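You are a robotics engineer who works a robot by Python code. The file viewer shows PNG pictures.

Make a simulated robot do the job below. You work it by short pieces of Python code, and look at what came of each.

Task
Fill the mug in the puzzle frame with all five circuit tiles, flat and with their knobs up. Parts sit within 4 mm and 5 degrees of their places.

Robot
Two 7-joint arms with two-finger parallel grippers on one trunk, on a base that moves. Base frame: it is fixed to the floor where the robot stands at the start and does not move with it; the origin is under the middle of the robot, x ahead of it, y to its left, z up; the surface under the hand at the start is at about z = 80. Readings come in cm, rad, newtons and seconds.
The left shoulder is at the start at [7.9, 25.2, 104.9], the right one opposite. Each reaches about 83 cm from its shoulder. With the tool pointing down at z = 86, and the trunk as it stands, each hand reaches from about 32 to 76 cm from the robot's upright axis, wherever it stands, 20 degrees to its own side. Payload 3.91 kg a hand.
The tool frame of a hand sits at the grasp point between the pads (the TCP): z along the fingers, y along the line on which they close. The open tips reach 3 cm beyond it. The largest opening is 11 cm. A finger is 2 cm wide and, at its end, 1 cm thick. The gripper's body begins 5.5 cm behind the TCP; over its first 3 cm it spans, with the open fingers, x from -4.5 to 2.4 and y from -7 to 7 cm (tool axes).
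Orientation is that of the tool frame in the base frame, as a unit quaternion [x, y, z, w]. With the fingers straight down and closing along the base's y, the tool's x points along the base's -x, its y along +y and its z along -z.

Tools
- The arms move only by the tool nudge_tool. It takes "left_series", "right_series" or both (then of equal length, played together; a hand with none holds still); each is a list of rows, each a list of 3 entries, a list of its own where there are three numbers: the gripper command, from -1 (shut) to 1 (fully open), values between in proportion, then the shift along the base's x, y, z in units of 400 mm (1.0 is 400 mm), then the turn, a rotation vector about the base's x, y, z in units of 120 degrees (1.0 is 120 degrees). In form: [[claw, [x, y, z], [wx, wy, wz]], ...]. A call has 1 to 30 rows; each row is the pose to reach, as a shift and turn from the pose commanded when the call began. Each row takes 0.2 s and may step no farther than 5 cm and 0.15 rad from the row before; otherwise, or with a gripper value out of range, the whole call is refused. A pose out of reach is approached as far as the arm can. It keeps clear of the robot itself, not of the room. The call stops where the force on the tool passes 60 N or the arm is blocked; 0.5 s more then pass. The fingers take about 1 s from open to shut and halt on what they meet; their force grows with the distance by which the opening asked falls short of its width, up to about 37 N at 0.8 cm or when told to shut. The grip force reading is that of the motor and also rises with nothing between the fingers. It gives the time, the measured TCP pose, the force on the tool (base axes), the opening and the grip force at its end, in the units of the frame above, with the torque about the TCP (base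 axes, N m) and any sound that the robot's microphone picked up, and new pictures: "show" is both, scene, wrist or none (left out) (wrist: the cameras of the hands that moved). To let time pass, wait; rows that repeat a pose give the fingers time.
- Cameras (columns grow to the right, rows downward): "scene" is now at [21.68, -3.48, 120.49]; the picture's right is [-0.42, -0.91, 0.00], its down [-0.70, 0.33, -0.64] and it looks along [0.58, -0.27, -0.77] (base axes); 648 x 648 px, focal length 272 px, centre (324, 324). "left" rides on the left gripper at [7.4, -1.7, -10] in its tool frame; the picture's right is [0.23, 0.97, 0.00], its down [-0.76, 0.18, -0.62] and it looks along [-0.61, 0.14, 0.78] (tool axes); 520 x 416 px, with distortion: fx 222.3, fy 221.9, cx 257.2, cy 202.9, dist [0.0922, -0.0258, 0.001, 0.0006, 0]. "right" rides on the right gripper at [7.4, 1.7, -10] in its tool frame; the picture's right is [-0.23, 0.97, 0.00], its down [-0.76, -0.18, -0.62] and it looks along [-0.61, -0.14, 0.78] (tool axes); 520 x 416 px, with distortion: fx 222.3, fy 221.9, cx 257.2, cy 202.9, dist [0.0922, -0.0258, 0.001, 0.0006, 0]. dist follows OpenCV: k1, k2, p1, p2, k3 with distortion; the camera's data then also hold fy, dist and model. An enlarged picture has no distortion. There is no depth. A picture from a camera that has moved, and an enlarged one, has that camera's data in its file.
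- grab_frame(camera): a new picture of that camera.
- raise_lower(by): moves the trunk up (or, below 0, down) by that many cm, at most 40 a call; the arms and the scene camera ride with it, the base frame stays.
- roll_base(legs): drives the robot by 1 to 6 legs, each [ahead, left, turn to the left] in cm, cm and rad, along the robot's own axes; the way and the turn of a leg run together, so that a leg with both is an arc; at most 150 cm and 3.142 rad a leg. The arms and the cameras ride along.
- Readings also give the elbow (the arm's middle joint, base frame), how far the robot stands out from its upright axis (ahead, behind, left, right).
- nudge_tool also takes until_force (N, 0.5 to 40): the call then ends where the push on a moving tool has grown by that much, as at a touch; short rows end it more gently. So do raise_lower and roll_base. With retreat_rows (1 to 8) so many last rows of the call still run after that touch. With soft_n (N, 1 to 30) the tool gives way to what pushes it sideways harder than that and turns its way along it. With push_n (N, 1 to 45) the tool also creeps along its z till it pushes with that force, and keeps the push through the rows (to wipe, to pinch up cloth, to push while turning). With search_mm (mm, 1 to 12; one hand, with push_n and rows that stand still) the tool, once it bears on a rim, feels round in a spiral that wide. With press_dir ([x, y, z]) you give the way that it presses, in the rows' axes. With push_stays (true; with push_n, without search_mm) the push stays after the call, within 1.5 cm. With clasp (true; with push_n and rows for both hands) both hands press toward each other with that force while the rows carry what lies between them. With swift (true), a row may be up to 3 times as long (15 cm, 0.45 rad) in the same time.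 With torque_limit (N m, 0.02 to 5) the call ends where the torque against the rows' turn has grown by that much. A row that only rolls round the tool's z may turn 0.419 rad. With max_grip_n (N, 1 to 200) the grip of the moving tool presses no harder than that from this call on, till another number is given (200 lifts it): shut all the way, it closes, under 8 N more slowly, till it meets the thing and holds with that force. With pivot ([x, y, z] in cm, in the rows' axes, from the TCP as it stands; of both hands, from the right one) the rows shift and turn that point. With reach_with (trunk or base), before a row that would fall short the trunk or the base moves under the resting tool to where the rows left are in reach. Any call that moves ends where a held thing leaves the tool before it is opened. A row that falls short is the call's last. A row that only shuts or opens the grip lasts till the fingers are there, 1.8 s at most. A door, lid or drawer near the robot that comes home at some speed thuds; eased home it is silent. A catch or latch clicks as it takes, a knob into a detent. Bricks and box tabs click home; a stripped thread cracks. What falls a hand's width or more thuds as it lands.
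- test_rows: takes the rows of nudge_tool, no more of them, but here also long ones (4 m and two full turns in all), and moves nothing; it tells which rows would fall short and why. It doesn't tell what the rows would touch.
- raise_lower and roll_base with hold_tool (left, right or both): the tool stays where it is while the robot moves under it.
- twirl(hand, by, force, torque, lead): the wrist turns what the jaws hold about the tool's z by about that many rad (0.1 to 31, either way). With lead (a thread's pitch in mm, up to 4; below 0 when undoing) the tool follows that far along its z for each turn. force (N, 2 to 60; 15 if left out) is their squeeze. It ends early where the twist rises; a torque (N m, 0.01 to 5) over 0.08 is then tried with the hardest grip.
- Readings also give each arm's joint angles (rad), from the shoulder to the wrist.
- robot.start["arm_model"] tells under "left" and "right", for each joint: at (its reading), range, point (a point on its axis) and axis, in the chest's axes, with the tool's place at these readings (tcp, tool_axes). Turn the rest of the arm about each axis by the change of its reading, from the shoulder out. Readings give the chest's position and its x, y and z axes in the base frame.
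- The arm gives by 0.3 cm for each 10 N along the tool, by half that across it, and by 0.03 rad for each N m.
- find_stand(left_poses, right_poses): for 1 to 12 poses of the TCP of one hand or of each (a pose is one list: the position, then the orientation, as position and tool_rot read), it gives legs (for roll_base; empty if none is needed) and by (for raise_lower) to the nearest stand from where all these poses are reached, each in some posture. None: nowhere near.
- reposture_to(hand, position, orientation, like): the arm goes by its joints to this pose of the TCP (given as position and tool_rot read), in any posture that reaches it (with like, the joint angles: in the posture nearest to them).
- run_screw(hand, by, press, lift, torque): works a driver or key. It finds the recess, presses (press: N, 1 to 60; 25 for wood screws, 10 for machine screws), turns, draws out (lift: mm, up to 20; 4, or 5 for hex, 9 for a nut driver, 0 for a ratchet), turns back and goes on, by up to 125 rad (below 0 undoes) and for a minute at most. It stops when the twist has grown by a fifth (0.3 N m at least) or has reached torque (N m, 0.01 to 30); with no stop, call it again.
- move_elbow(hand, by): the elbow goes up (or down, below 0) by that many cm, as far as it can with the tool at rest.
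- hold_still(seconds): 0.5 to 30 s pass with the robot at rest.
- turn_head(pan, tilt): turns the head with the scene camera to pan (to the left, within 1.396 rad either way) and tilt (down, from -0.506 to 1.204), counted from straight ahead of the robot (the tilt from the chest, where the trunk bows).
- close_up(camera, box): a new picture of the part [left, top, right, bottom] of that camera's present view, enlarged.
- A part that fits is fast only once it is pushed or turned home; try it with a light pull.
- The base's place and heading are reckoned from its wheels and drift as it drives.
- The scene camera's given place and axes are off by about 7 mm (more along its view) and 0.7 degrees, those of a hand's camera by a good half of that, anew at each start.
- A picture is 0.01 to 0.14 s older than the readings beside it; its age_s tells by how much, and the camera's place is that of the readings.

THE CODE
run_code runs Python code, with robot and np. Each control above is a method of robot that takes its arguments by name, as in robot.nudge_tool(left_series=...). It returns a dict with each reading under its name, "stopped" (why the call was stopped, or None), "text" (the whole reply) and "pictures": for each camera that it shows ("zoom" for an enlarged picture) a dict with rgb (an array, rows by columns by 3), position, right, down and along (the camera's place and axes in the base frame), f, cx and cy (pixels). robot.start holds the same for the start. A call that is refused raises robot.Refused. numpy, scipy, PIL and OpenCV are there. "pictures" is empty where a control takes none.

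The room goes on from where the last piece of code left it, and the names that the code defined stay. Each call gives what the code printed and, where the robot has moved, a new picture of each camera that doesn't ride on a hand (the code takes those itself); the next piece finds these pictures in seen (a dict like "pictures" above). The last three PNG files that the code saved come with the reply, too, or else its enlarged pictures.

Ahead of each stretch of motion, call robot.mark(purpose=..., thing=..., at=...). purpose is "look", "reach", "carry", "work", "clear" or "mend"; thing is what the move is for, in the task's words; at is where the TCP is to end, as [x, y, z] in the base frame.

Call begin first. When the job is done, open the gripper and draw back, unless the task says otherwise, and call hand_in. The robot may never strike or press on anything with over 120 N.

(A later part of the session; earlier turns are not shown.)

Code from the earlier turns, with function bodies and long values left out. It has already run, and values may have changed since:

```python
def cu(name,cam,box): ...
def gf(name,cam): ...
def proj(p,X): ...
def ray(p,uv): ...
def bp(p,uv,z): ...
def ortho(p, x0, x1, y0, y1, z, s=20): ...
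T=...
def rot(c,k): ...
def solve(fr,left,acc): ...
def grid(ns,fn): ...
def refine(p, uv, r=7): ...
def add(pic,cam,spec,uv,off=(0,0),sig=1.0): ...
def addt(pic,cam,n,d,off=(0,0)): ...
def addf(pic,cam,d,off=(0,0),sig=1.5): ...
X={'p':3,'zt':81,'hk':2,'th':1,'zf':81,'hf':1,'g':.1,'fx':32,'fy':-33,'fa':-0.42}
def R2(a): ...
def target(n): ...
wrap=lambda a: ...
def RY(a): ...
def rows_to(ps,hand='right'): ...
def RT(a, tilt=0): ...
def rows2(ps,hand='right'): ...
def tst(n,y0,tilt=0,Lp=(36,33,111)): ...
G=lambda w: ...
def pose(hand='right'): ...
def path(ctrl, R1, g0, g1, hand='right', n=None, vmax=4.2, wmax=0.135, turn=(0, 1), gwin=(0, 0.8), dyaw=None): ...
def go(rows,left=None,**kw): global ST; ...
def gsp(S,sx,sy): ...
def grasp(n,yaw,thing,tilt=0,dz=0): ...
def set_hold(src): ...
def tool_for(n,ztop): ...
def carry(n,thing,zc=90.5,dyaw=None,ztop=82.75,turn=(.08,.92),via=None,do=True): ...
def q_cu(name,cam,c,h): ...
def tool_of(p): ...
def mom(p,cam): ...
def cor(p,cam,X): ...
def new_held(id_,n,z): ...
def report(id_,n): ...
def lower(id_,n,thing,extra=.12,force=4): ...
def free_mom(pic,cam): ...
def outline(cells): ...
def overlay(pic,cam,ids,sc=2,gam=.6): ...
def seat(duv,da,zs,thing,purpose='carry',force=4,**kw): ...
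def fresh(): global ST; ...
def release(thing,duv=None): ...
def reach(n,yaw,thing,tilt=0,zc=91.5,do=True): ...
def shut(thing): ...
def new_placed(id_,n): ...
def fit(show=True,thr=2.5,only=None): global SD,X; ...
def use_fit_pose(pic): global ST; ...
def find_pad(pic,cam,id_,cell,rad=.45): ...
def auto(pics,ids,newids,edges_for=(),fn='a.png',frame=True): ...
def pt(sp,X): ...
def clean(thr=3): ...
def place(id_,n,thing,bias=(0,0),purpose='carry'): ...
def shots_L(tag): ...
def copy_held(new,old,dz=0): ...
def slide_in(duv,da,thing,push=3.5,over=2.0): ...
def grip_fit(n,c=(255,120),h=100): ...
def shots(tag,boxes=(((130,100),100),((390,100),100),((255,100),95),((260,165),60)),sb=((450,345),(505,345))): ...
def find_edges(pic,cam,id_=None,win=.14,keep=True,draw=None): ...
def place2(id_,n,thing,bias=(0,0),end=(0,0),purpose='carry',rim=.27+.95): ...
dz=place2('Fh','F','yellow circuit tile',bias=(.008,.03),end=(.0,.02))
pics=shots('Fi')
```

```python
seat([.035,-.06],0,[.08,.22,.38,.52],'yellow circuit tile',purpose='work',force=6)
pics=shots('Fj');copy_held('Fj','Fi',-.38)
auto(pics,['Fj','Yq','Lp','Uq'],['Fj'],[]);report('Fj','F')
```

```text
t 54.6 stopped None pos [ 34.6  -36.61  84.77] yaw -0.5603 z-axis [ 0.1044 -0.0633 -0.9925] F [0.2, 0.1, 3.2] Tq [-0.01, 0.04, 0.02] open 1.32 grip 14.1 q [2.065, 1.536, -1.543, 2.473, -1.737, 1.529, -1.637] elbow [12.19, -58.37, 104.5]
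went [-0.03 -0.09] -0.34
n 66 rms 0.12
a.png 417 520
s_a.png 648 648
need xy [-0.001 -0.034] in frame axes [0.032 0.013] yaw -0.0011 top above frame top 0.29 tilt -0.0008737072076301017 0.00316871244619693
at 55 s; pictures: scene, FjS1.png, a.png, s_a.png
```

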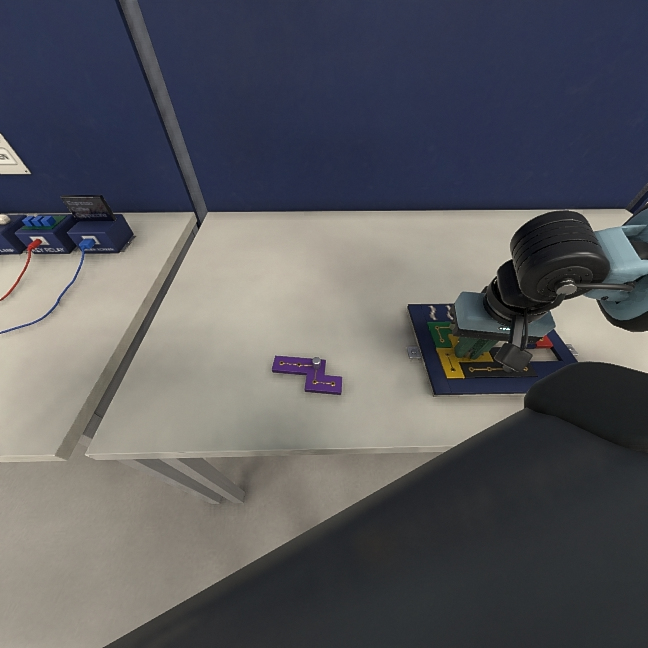

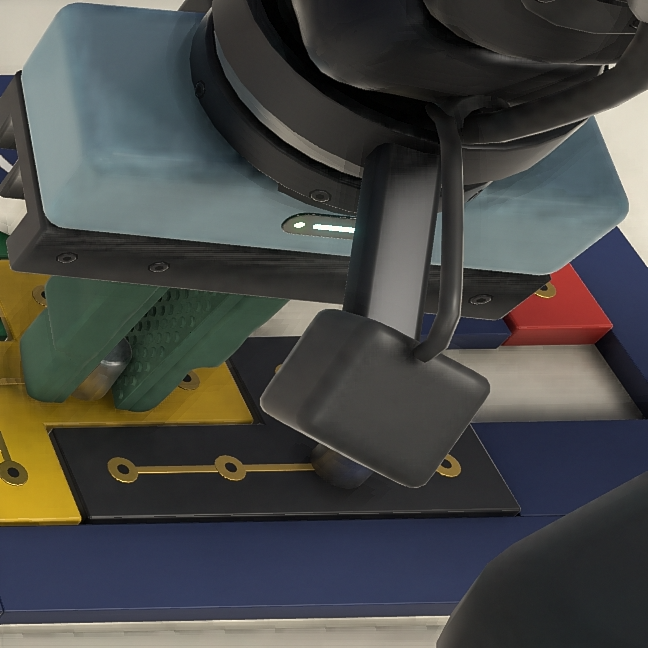

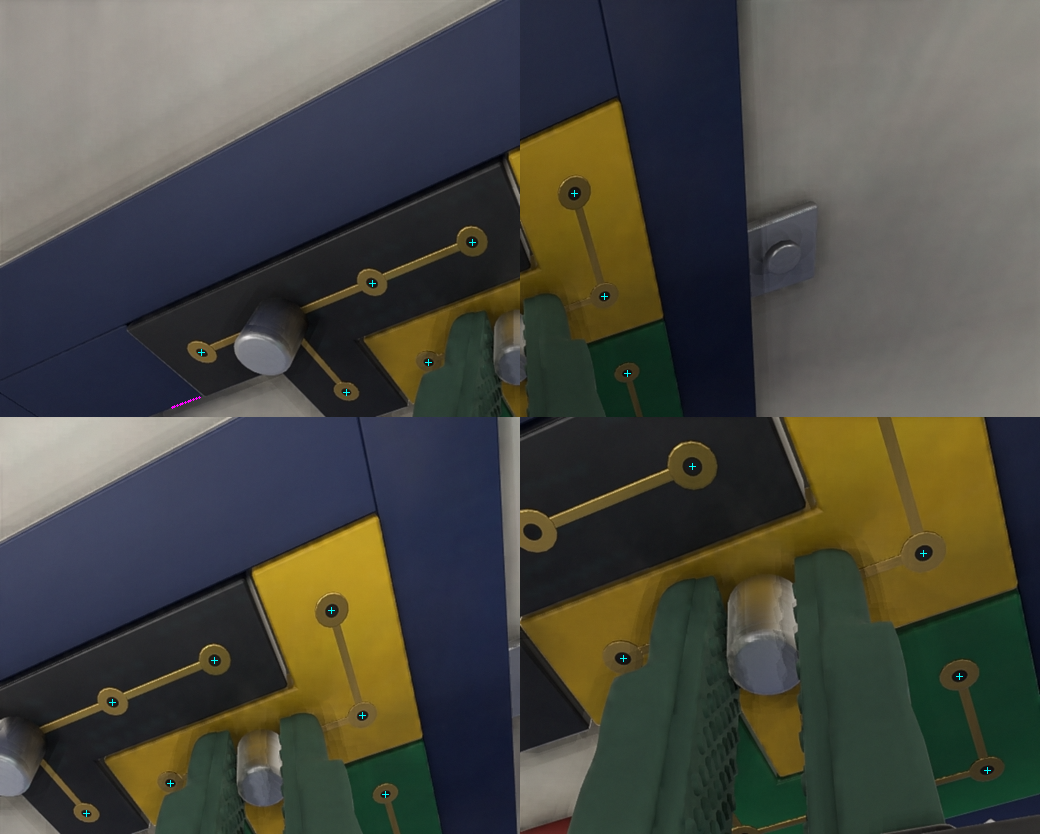

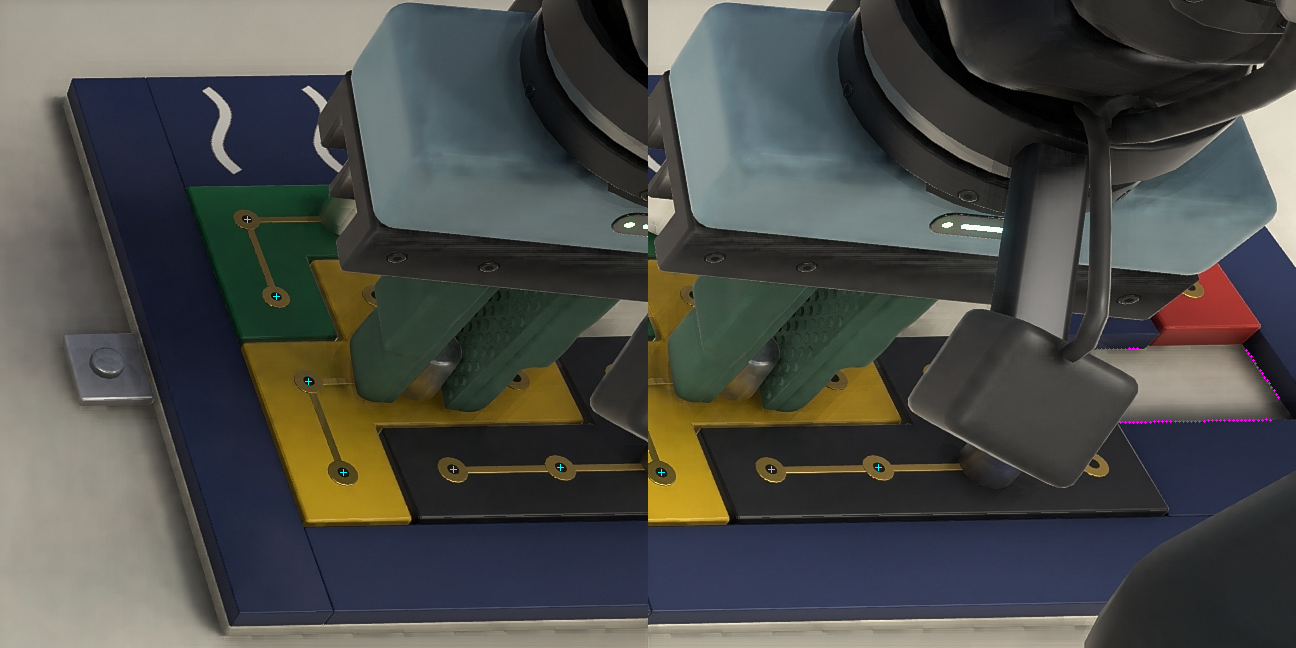

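```python
release('yellow circuit tile')
_=reach('N',-.5,'purple circuit tile')
print(pose()[0],pose()[2])
q_cu('N1','right',(270,130),110);q_cu('S14','scene',(490,350),54)
```

```text
t 55.2 stopped None pos [ 34.57 -36.46  84.66] yaw -0.5603 z-axis [ 0.1044 -0.0633 -0.9925] F [1.3, 1.0, 3.6] Tq [-0.01, 0.05, 0.0] open 3.61 grip 0.2 q [2.065, 1.534, -1.543, 2.473, -1.737, 1.529, -1.635] elbow [11.83, -58.37, 104.73]
left_mean force: [0.03, 0.12, -0.2]
right_mean force: [0.75, 0.67, 2.28]
12 every row is in reach [ 43.83453629 -12.7007299   84.15      ]
[(34.6, -36.4, 85.9, 0.0), (34.6, -36.4, 88.7, 0.0), (35.3, -34.6, 91.0, 0.0), (36.7, -31.2, 91.3, 0.0), (38.0, -27.8, 91.5, 0.0), (39.3, -24.3, 91.5, 0.0), (40.6, -20.9, 91.5, 0.0), (42.0, -17.5, 91.3, 0.0), (43.3, -14.1, 90.9, 0.1), (43.8, -12.7, 88.2, 0.1), (43.8, -12.7, 85.4, 0.1), (43.8, -12.7, 84.2, 0.1)]
t 58.0 stopped None pos [ 43.76 -12.79  83.96] yaw -0.4972 z-axis [-0.0029 -0.0034 -1.    ] F [0.4, 0.9, 0.2] Tq [-0.02, -0.01, -0.02] open 3.61 grip 0.0 q [2.077, 0.635, -1.541, 2.061, -1.625, 1.592, -1.22] elbow [36.5, -42.66, 102.74]
[ 43.78630783 -12.77110683  83.95827506] -0.4975992055289414
at 58 s; pictures: scene, N1.png, S14.png
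```

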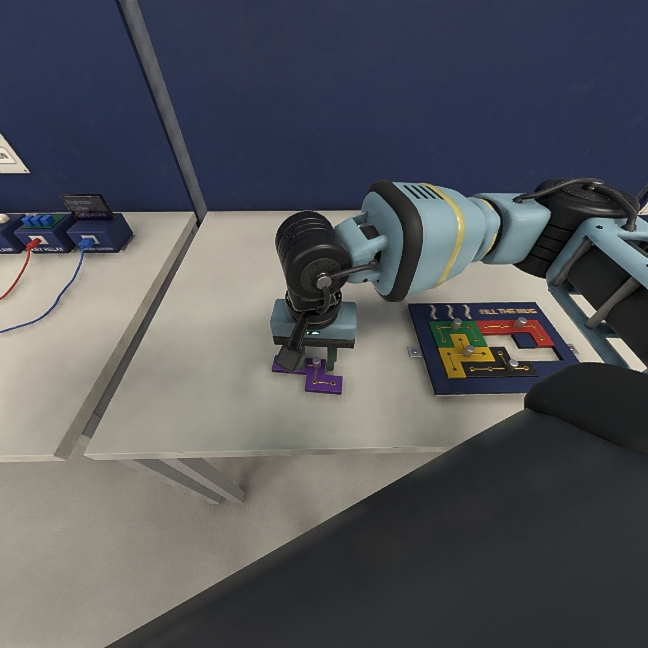

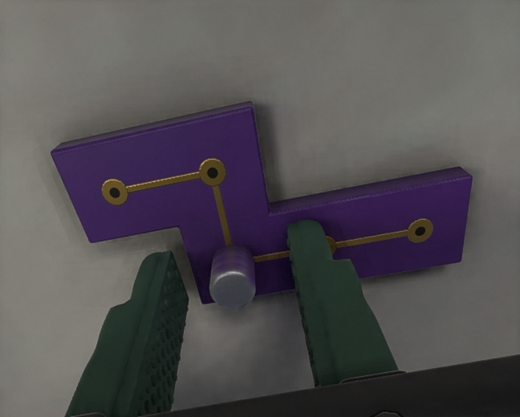

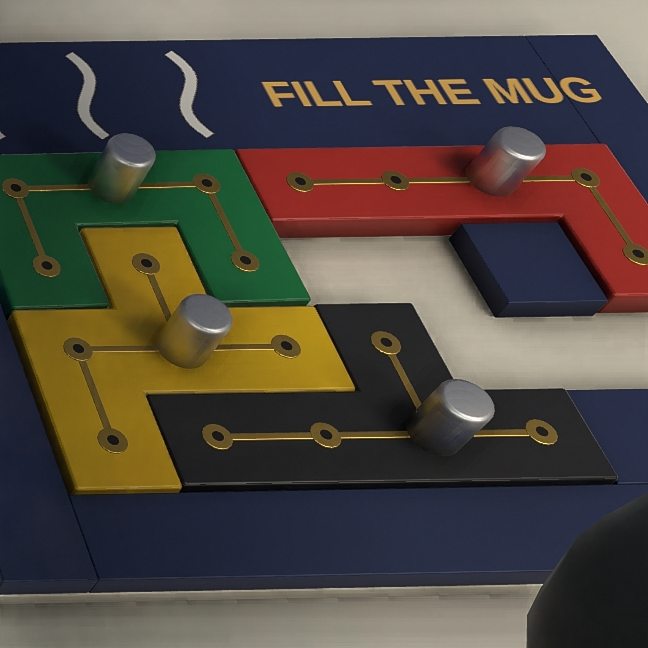

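```python
shut('purple circuit tile')
grip_fit('N',(270,130),110)
for n in 'ULYF': new_placed(n+'r',n)
q_cu('S15a','scene',(460,350),54);q_cu('S15b','scene',(520,350),54)
q_cu('N2x','right',(270,130),110)
auto([('N2x','right'),('S15a','scene'),('S15b','scene')],['Ur','Lr','Yr','Fr'],['Ur','Lr','Yr','Fr'],[],fn='b.png')
for n in 'ULYF': print(n,end=' ');report(n+'r',n)
carry('N','purple circuit tile',ztop=X['zf']+1.75,zc=92.5,dyaw=-3.0,turn=(.06,.87),do=False)
```

```text
t 59.9 stopped None pos [ 43.75 -12.8   83.96] yaw -0.4972 z-axis [-0.0029 -0.0034 -1.    ] F [-0.2, -0.8, 0.0] Tq [0.06, -0.01, 0.0] open 1.32 grip 11.2 q [2.077, 0.637, -1.541, 2.061, -1.627, 1.59, -1.22] elbow [36.5, -42.66, 102.74]
left_mean force: [-0.01, 0.01, 0.07]
right_mean force: [-0.19, -0.16, -0.03]
n 18 rms 0.15
a.png 417 520
[-0.076, -0.056, 0.0] pads 4
reading [ 43.77 -12.78  83.96] fit [ 43.8  -12.77  83.96]
tile in tool [0.038 0.01  3.082]
n 74 rms 0.08
b.png 417 520
s_b.png 648 648
U need xy [0.06  0.082] in frame axes [-0.099  0.022] yaw -0.0129 top above frame top -0.34 tilt None None
L need xy [-0.011  0.052] in frame axes [-0.043 -0.031] yaw 0.0002 top above frame top -0.34 tilt None None
Y need xy [-0.     0.036] in frame axes [-0.033 -0.015] yaw 0.0039 top above frame top -0.34 tilt None None
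F need xy [0.082 0.099] in frame axes [-0.124  0.035] yaw 0.0037 top above frame top -0.34 tilt None None
27 every row is in reach [ 31.24725744 -44.94348329  86.05522155]
[(43.8, -12.9, 85.2, 0.0), (43.6, -13.4, 86.9, -0.1), (43.3, -14.1, 88.2, -0.2), (42.9, -15.1, 89.2, -0.3), (42.5, -16.2, 90.0, -0.4), (42.0, -17.4, 90.7, -0.6), (41.5, -18.7, 91.2, -0.7), (41.0, -20.0, 91.6, -0.8), (40.5, -21.3, 91.9, -1.0), (39.9, -22.7, 92.1, -1.1), (39.4, -24.0, 92.3, -1.2), (38.9, -25.4, 92.4, -1.4), (38.3, -26.7, 92.5, -1.5), (37.8, -28.1, 92.5, -1.6), (37.3, -29.5, 92.5, -1.8), (36.7, -30.8, 92.5, -1.9), (36.2, -32.2, 92.4, -2.0), (35.7, -33.6, 92.3, -2.2), (35.2, -34.9, 92.2, -2.3), (34.6, -36.3, 92.0, -2.4), (34.1, -37.6, 91.8, -2.6), (33.6, -39.0, 91.5, -2.7), (33.1, -40.3, 91.1, -2.8), (32.6, -41.5, 90.6, -2.9), (31.8, -43.4, 89.4, -3.0), (31.3, -44.8, 87.3, -3.0), (31.2, -44.9, 86.1, -3.0)]
at 60 s; pictures: scene, N2x.png, b.png, s_b.png
```

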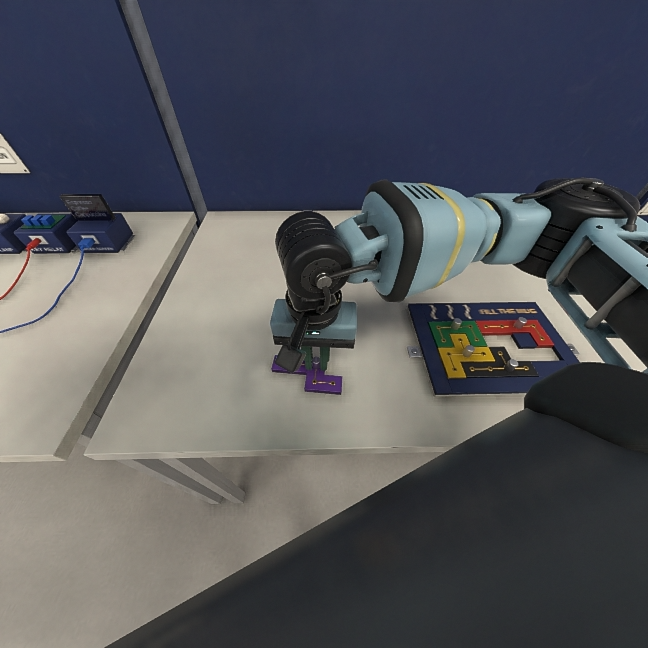

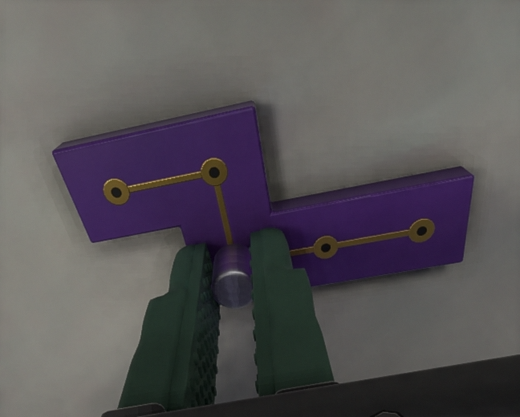

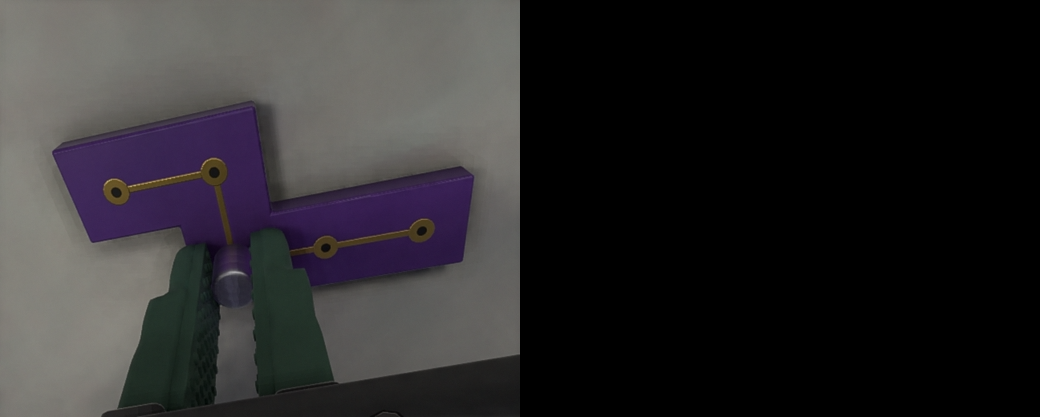

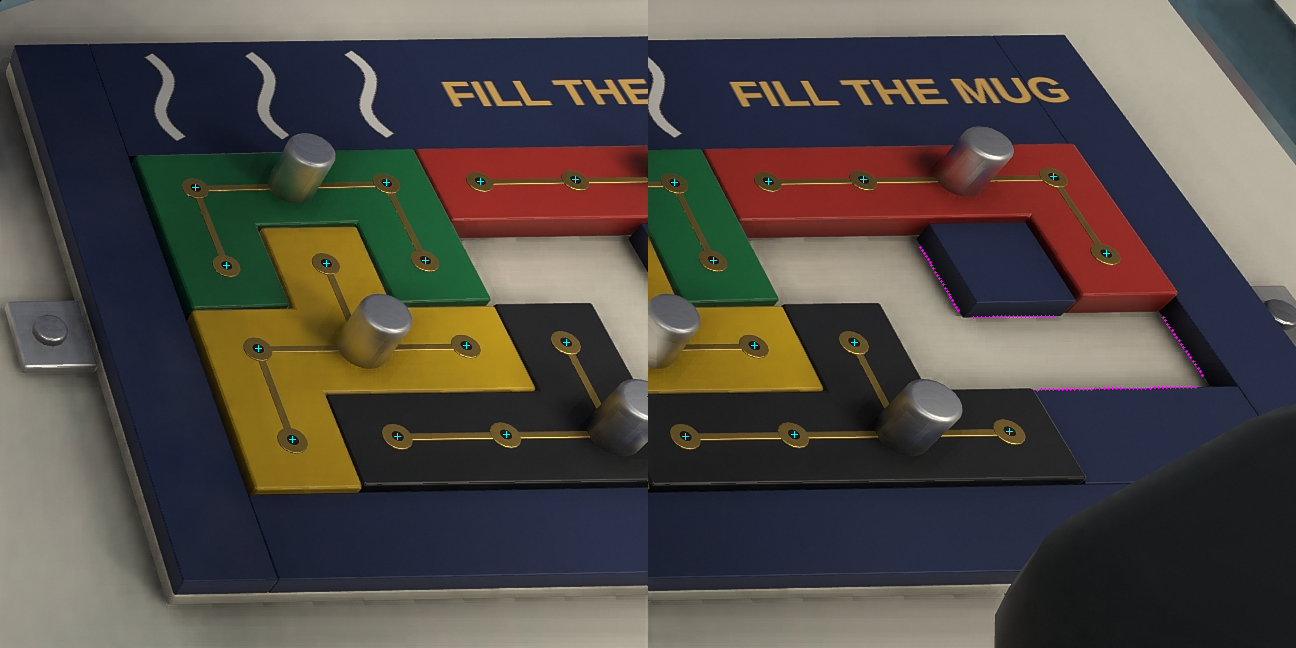

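```python
_target=target
def target(n,_b=R2(X['fa'])@np.array([.17,0])):
    t,a=_target(n);return t+_b,a
use_fit_pose('N2g')
carry('N','purple circuit tile',ztop=X['zf']+1.75,zc=92.5,dyaw=-3.0,turn=(.06,.87))
target=_target
fresh()
pics=shots('Nh',sb=((460,350),(520,350)));new_held('Nh','N',X['zf']+1.75)
auto(pics,['Nh','Ur','Lr','Yr','Fr'],['Nh'],[]);clean();fit(False)
for i in ['Nh','Ur','Lr','Yr','Fr']: print(i,end=' ');report(i,i[0])
```

```text
reading [ 43.8  -12.77  83.96] fit [ 43.8  -12.77  83.96]
27 every row is in reach [ 31.17907007 -45.09920895  86.05522155]
[(43.8, -12.9, 85.2, 0.0), (43.6, -13.4, 86.9, -0.1), (43.3, -14.1, 88.2, -0.2), (42.9, -15.1, 89.2, -0.3), (42.5, -16.2, 90.0, -0.4), (42.0, -17.4, 90.7, -0.6), (41.5, -18.7, 91.2, -0.7), (41.0, -20.0, 91.6, -0.8), (40.4, -21.4, 91.9, -1.0), (39.9, -22.7, 92.1, -1.1), (39.4, -24.1, 92.3, -1.2), (38.8, -25.5, 92.4, -1.4), (38.3, -26.8, 92.5, -1.5), (37.8, -28.2, 92.5, -1.6), (37.2, -29.6, 92.5, -1.8), (36.7, -30.9, 92.5, -1.9), (36.2, -32.3, 92.4, -2.0), (35.6, -33.7, 92.3, -2.2), (35.1, -35.0, 92.2, -2.3), (34.6, -36.4, 92.0, -2.4), (34.1, -37.7, 91.8, -2.6), (33.5, -39.1, 91.5, -2.7), (33.0, -40.4, 91.1, -2.8), (32.5, -41.7, 90.6, -2.9), (31.8, -43.6, 89.4, -3.0), (31.2, -44.9, 87.3, -3.0), (31.2, -45.1, 86.1, -3.0)]
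t 65.8 stopped None pos [ 31.02 -45.17  86.21] yaw -3.5199 z-axis [ 0.0047  0.0032 -1.    ] F [-0.6, 1.0, -1.8] Tq [0.03, 0.03, -0.03] open 1.28 grip 14.4 q [2.18, 1.806, -1.59, 2.34, -1.567, 1.581, 0.913] elbow [3.32, -58.21, 104.67]
n 126 rms 0.14
a.png 417 520
s_a.png 648 648
n 1492 rms 0.29
Nh need xy [0.122 0.151] in frame axes [-0.187  0.051] yaw 0.0015 top above frame top 1.86 tilt 0.0006096637292635087 -0.0003978484002414298
Ur need xy [0.059 0.083] in frame axes [-0.1    0.021] yaw -0.0124 top above frame top -0.34 tilt None None
Lr need xy [-0.006  0.05 ] in frame axes [-0.044 -0.026] yaw 0.0003 top above frame top -0.34 tilt None None
Yr need xy [0.001 0.034] in frame axes [-0.032 -0.013] yaw 0.0042 top above frame top -0.34 tilt None None
Fr need xy [0.081 0.098] in frame axes [-0.122  0.035] yaw 0.0039 top above frame top -0.34 tilt None None
at 66 s; pictures: scene, NhS1.png, a.png, s_a.png
```

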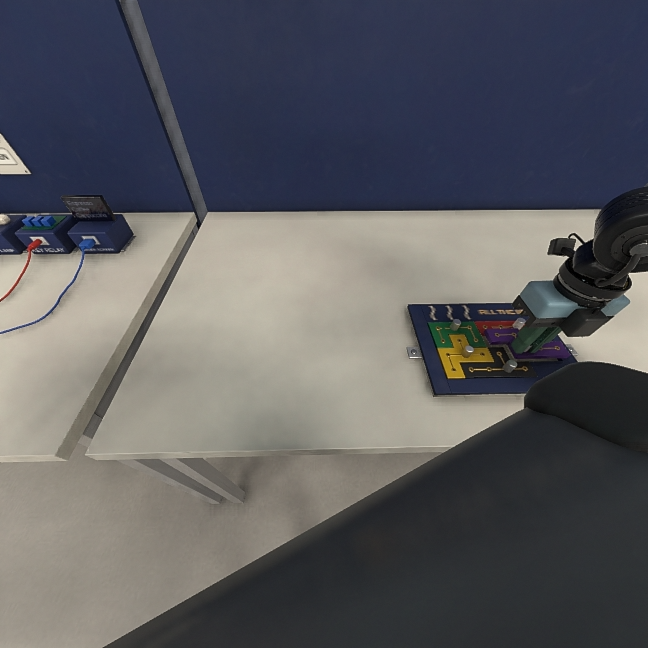

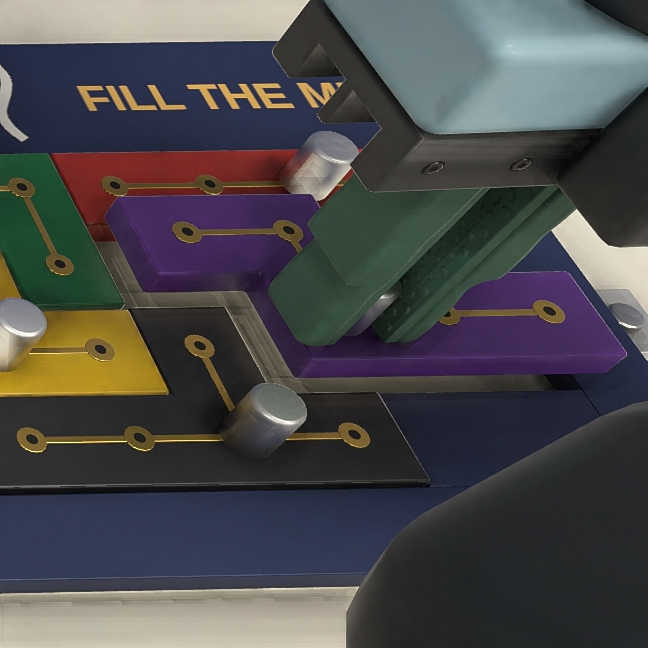

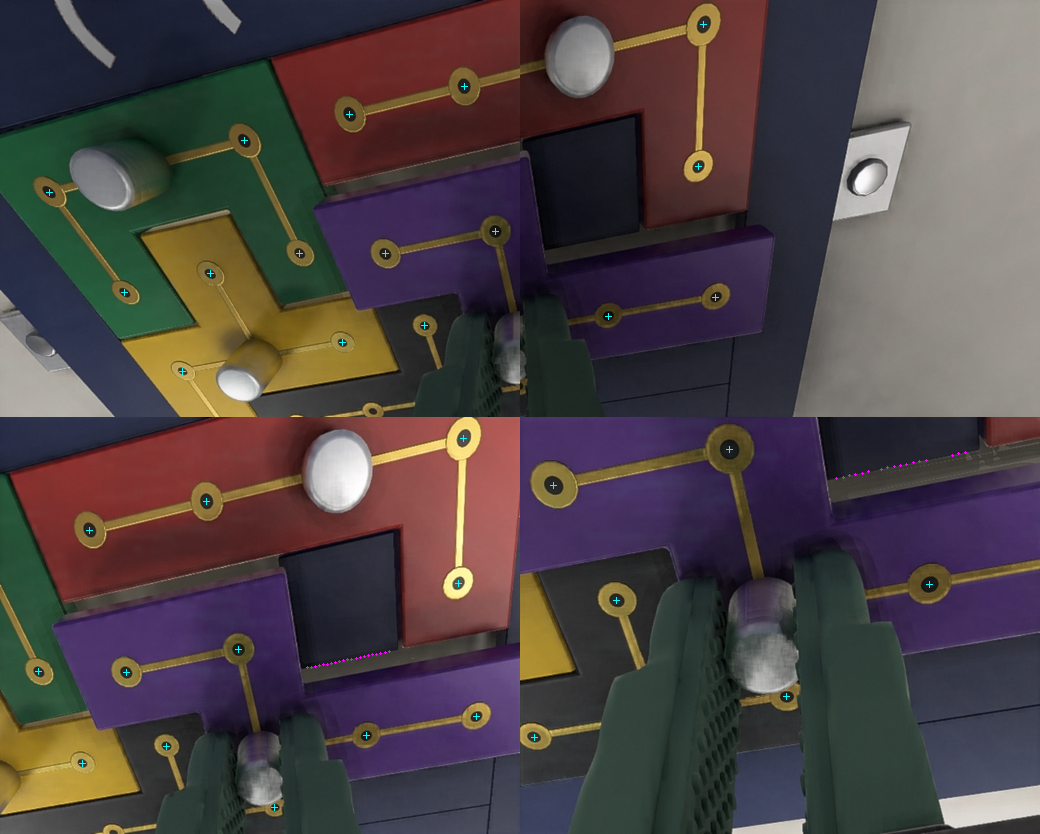

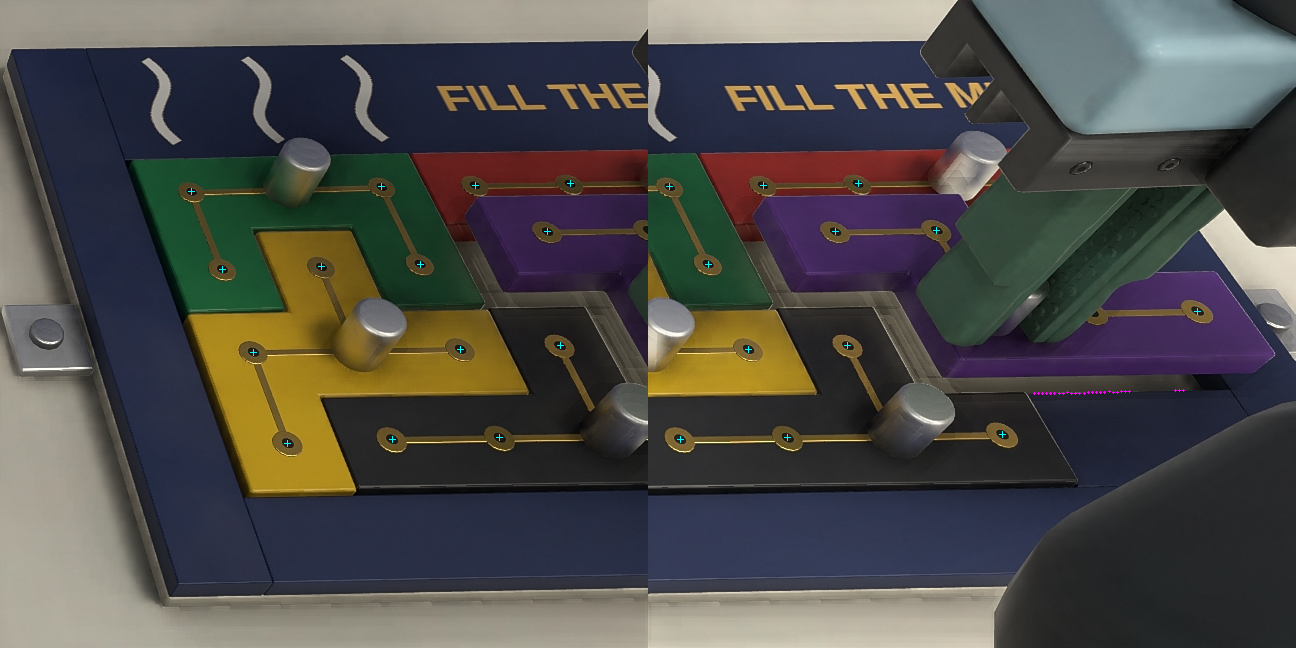

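```python
seat([-.02,.035],0.,[.2,.42,.6,.76,.9,1.0],'purple circuit tile',force=3)
pics=shots('Ni',sb=((460,350),(520,350)));copy_held('Ni','Nh',-.88)
auto(pics,['Ni','Ur','Lr','Yr','Fr'],['Ni'],[]);report('Ni','N')
```

```text
t 67.8 stopped stopped in row 6 (right hand): the force on the tool changed by as much as was asked; the commanded pose now lies on the row's line, as far along as the tool got pos [ 31.21 -45.15  85.4 ] yaw -3.5199 z-axis [ 0.0047  0.0032 -1.    ] F [1.0, 0.0, 0.3] Tq [0.01, -0.01, 0.05] open 1.28 grip 14.5 q [2.161, 1.799, -1.606, 2.339, -1.587, 1.553, 0.916] elbow [3.31, -58.43, 104.97]
went [-0.16  0.13] -0.85
n 118 rms 0.16
a.png 417 520
s_a.png 648 648
need xy [0.005 0.062] in frame axes [-0.059 -0.02 ] yaw 0.0011 top above frame top 1.00 tilt 0.0003950052293445528 -0.0006587071708905427
at 68 s; pictures: scene, NiS1.png, a.png, s_a.png
```

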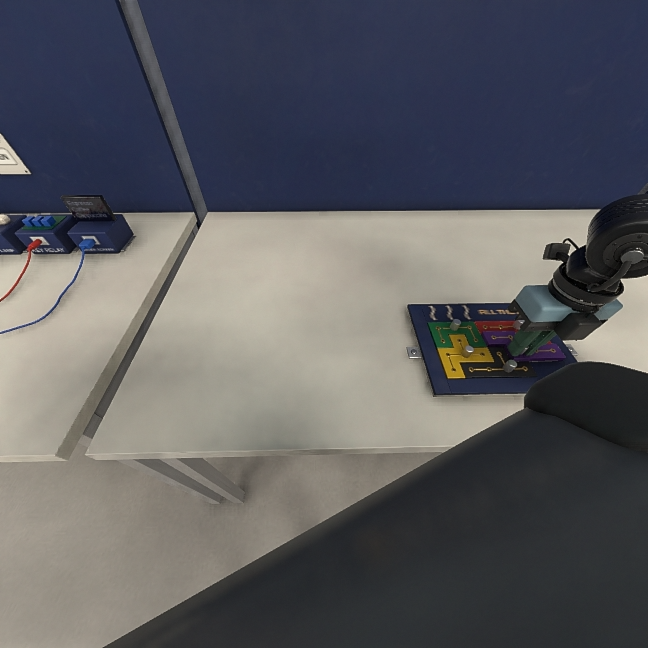

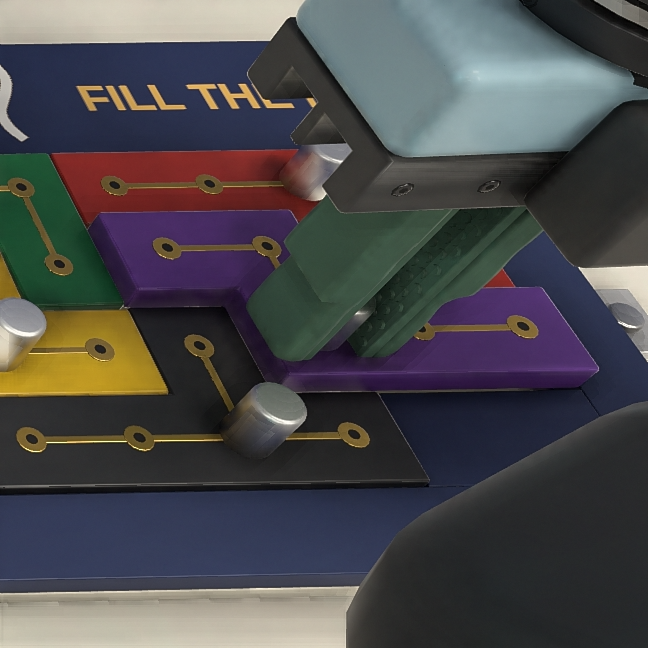

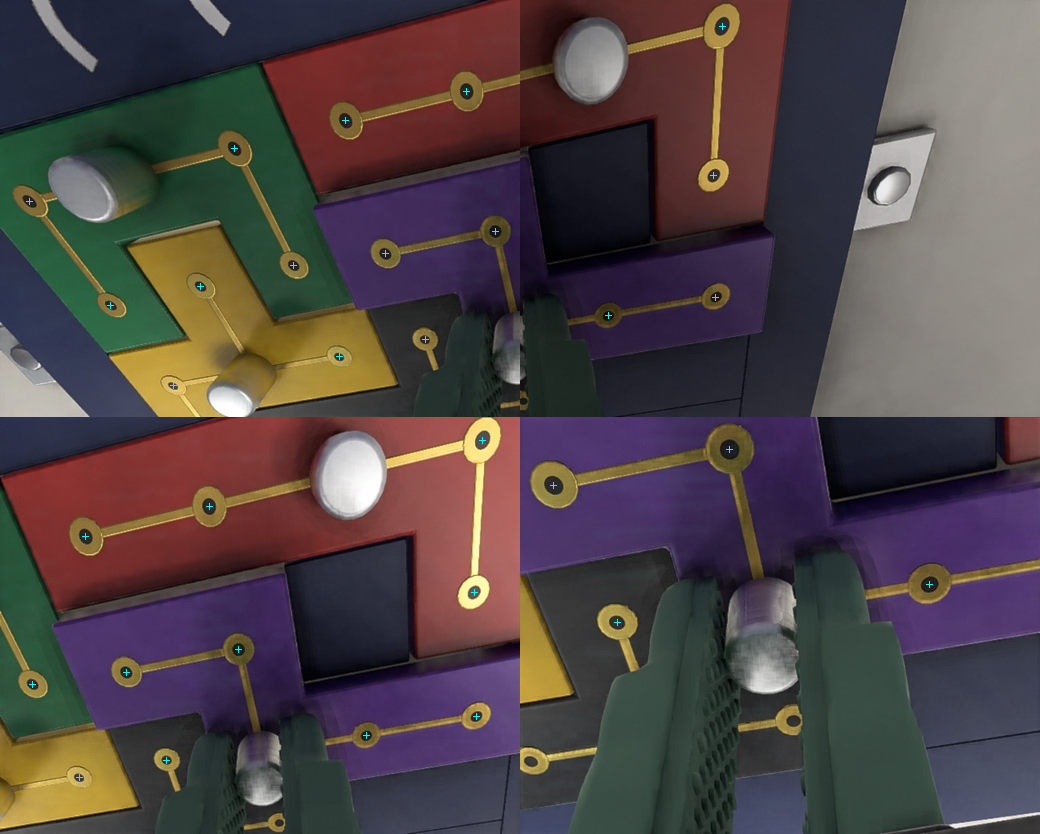

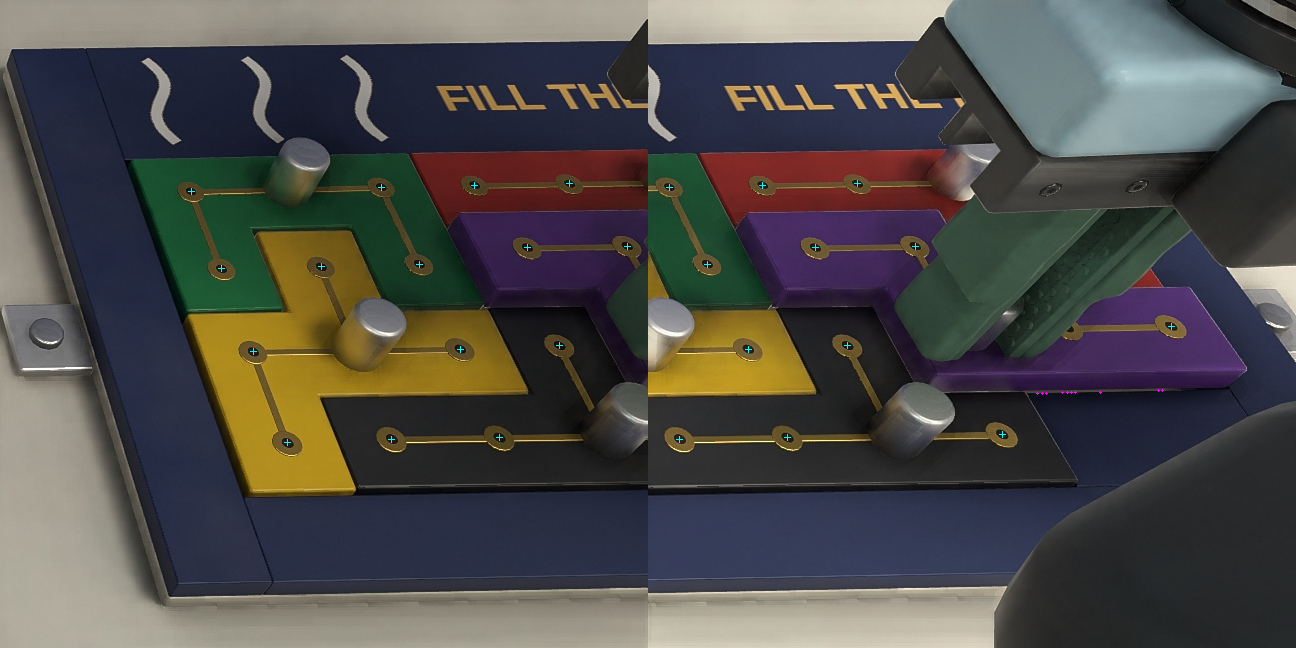

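```python
slide_in([-.055,-.028],0.,'purple circuit tile',push=4)
z_=pose()[0][2]
pics=shots('Nj',sb=((460,350),(520,350)));copy_held('Nj','Ni',-.7 if z_<85 else 0)
for n in 'UYF': new_placed(n+'s',n)
auto(pics,['Nj','Us','Lr','Ys','Fs'],['Nj','Us','Ys','Fs'],[])
for i in ['Nj','Us','Ys','Fs']: print(i,end=' ');report(i,i[0])
```

```text
t 69.9 stopped None pos [ 31.23 -45.11  84.73] yaw -3.5199 z-axis [ 0.0051  0.0051 -1.    ] F [-0.6, -0.8, 0.2] Tq [0.02, -0.02, 0.01] open 1.28 grip 14.6 q [2.145, 1.799, -1.618, 2.337, -1.604, 1.529, 0.918] elbow [3.31, -58.43, 104.97]
head pan, tilt: [-0.438, 0.876]
went [-0.06 -0.04] -0.72
n 114 rms 0.09
a.png 417 520
s_a.png 648 648
Nj need xy [0.003 0.04 ] in frame axes [-0.038 -0.014] yaw 0.0014 top above frame top 0.28 tilt 6.132895409810629e-05 0.00012826038674962947
Us need xy [0.048 0.069] in frame axes [-0.083  0.016] yaw -0.0077 top above frame top -0.34 tilt None None
Ys need xy [0.    0.037] in frame axes [-0.034 -0.015] yaw 0.0043 top above frame top -0.34 tilt None None
Fs need xy [0.081 0.101] in frame axes [-0.125  0.034] yaw 0.0041 top above frame top -0.34 tilt None None
at 70 s; pictures: scene, NjS1.png, a.png, s_a.png
```

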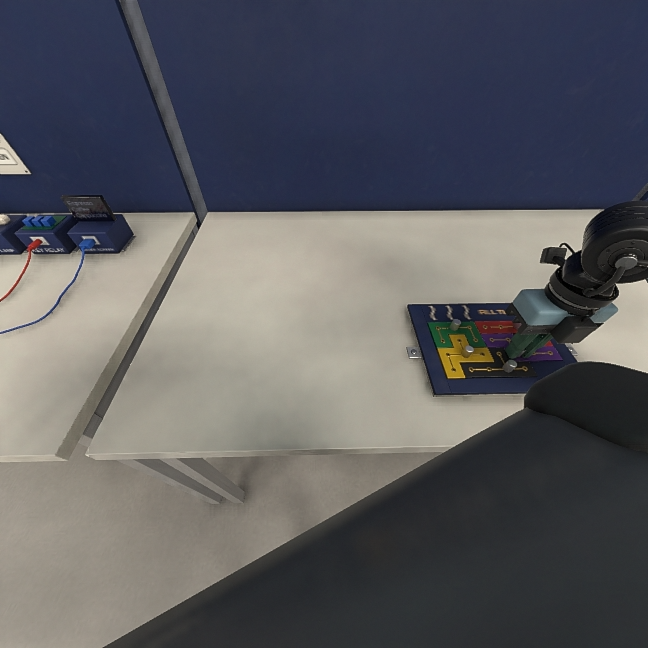

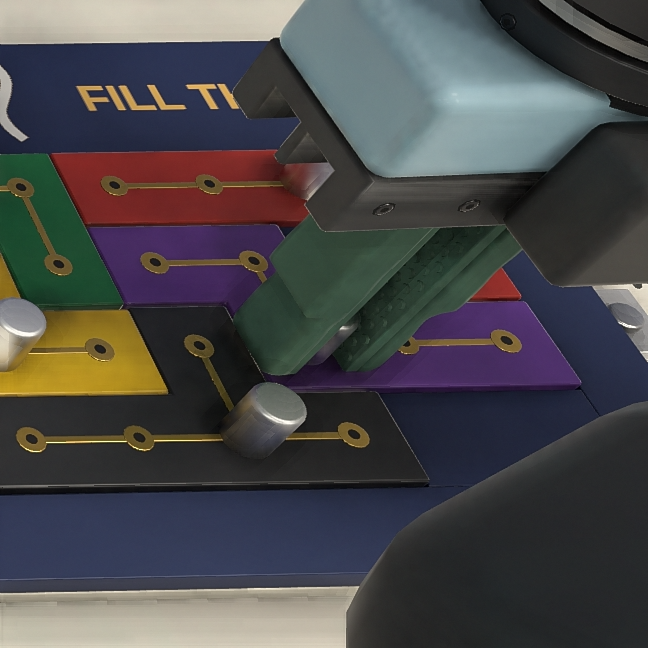

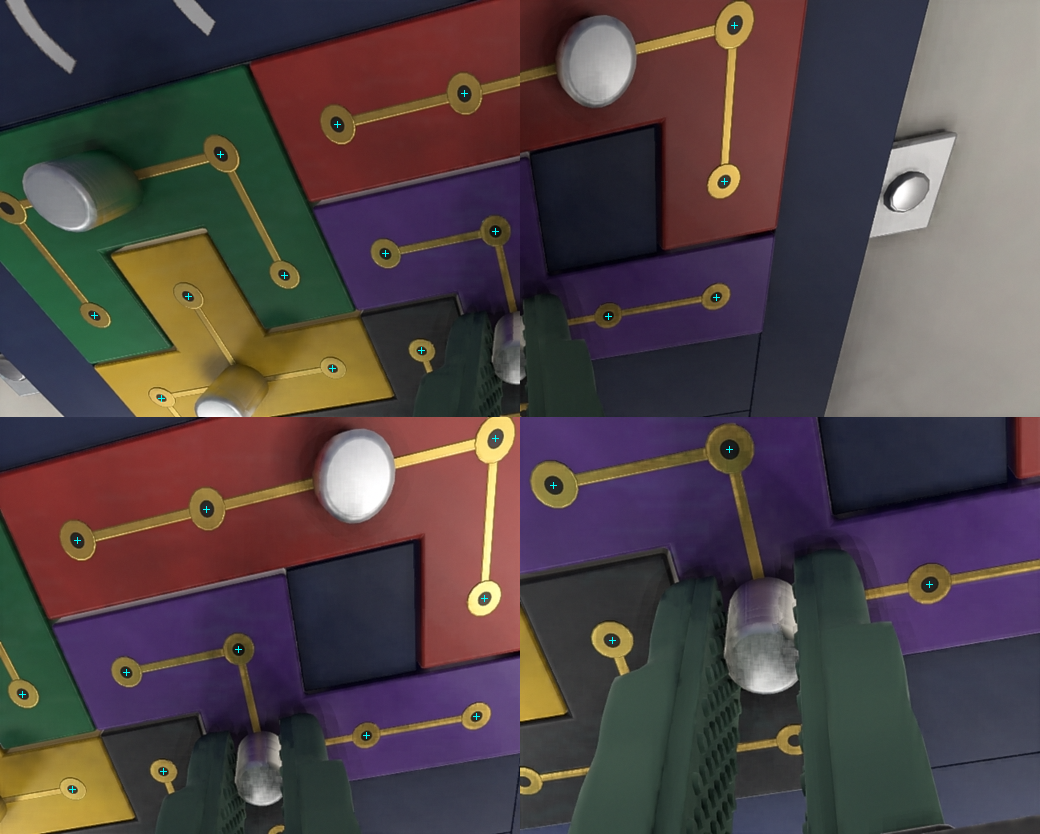

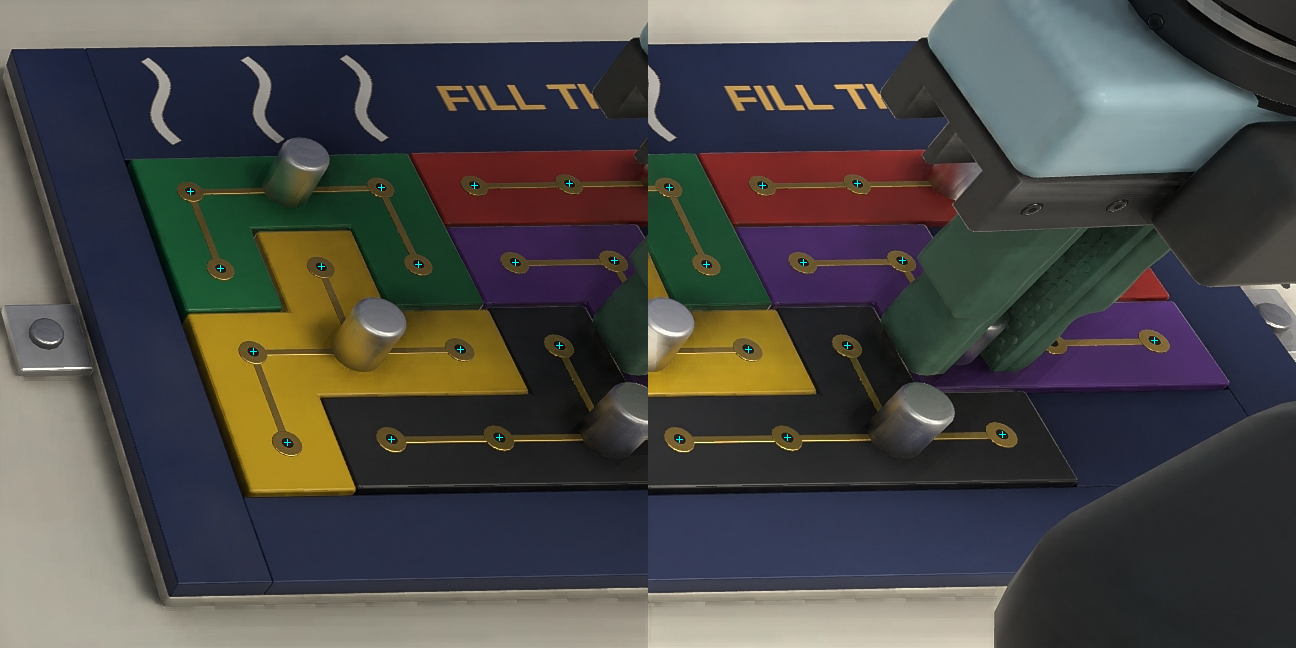

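```python
release('purple circuit tile')
p0,R0,_=pose()
rows=path([[p0[0],p0[1],94],[p0[0]+2,p0[1]-1,102]],R0,G(3.6),1,gwin=(.35,.95))
txt=robot.test_rows(right_series=rows)['text'];print(txt)
if 'every row' in txt:
    robot.mark(purpose='clear',thing='purple circuit tile',at=[float(p0[0]+2),float(p0[1]-1),102.]);go(rows)
fresh()
q_cu('E0','scene',(462,350),54);q_cu('E1','scene',(520,350),54);gf('RE','right')
for n in T:
    new_held(n+'e',n,X['zf']+.28)
q_cu('E2','right',(215,115),105);q_cu('E3','right',(290,115),105)
auto([('E2','right'),('E3','right'),('E0','scene'),('E1','scene')],[n+'e' for n in T],[n+'e' for n in T],[],frame=False)
for n in T: print(n,end=' ');report(n+'e',n)
```

```text
t 70.4 stopped None pos [ 31.22 -45.02  84.63] yaw -3.5199 z-axis [ 0.0051  0.0051 -1.    ] F [0.7, 0.3, 0.3] Tq [-0.01, 0.01, 0.05] open 3.63 grip 0.1 q [2.143, 1.801, -1.618, 2.337, -1.604, 1.529, 0.915] elbow [3.03, -58.39, 104.95]
left_mean force: [-0.06, -0.1, -0.41]
right_mean force: [0.26, 0.01, 0.31]
every row is in reach
t 72.3 stopped None pos [ 33.24 -46.12 102.09] yaw -3.5281 z-axis [ 2.e-03 -4.e-04 -1.e+00] F [0.5, -0.2, -0.5] Tq [-0.01, -0.04, -0.02] open 11.03 grip 0.1 q [2.039, 1.62, -0.92, 2.126, -1.258, 2.023, 0.967] elbow [9.05, -58.61, 106.43]
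RE {'position': array([ 39.39, -50.38, 111.86]), 'right': array([-5.772e-01, -8.166e-01, -5.000e-04]), 'down': array([-0.6393,  0.4515,  0.6225]), 'along': array([-0.5081,  0.3596, -0.7826]), 'f': 222.3, 'cx': 257.2, 'cy': 202.9, 'fy': 221.9, 'dist': array([ 0.0922, -0.0258,  0.001 ,  0.0006,  0.    ]), 'model': 'radial', 'age_s': 0.023}
n 136 rms 0.06
a.png 417 520
s_a.png 648 648
F need xy [0.078 0.073] in frame axes [-0.098  0.042] yaw 0.0037 top above frame top 0.28 tilt -2.6992055896802505e-05 -6.305330729460816e-05
L need xy [-0.011  0.015] in frame axes [-0.009 -0.016] yaw 0.0001 top above frame top 0.28 tilt 0.00013883910413599765 0.00018841739468861165
Y need xy [-0.006  0.011] in frame axes [-0.008 -0.01 ] yaw 0.0039 top above frame top 0.28 tilt -0.0001848979903367203 -1.6263459962453637e-05
N need xy [-0.003  0.017] in frame axes [-0.014 -0.01 ] yaw 0.0001 top above frame top 0.28 tilt 0.00024182543175287793 -0.00013136785475796755
U need xy [0.045 0.037] in frame axes [-0.052  0.026] yaw -0.0079 top above frame top 0.28 tilt 4.538664727408356e-05 0.00015048919194524
at 72 s; pictures: scene, E3.png, a.png, s_a.png
```

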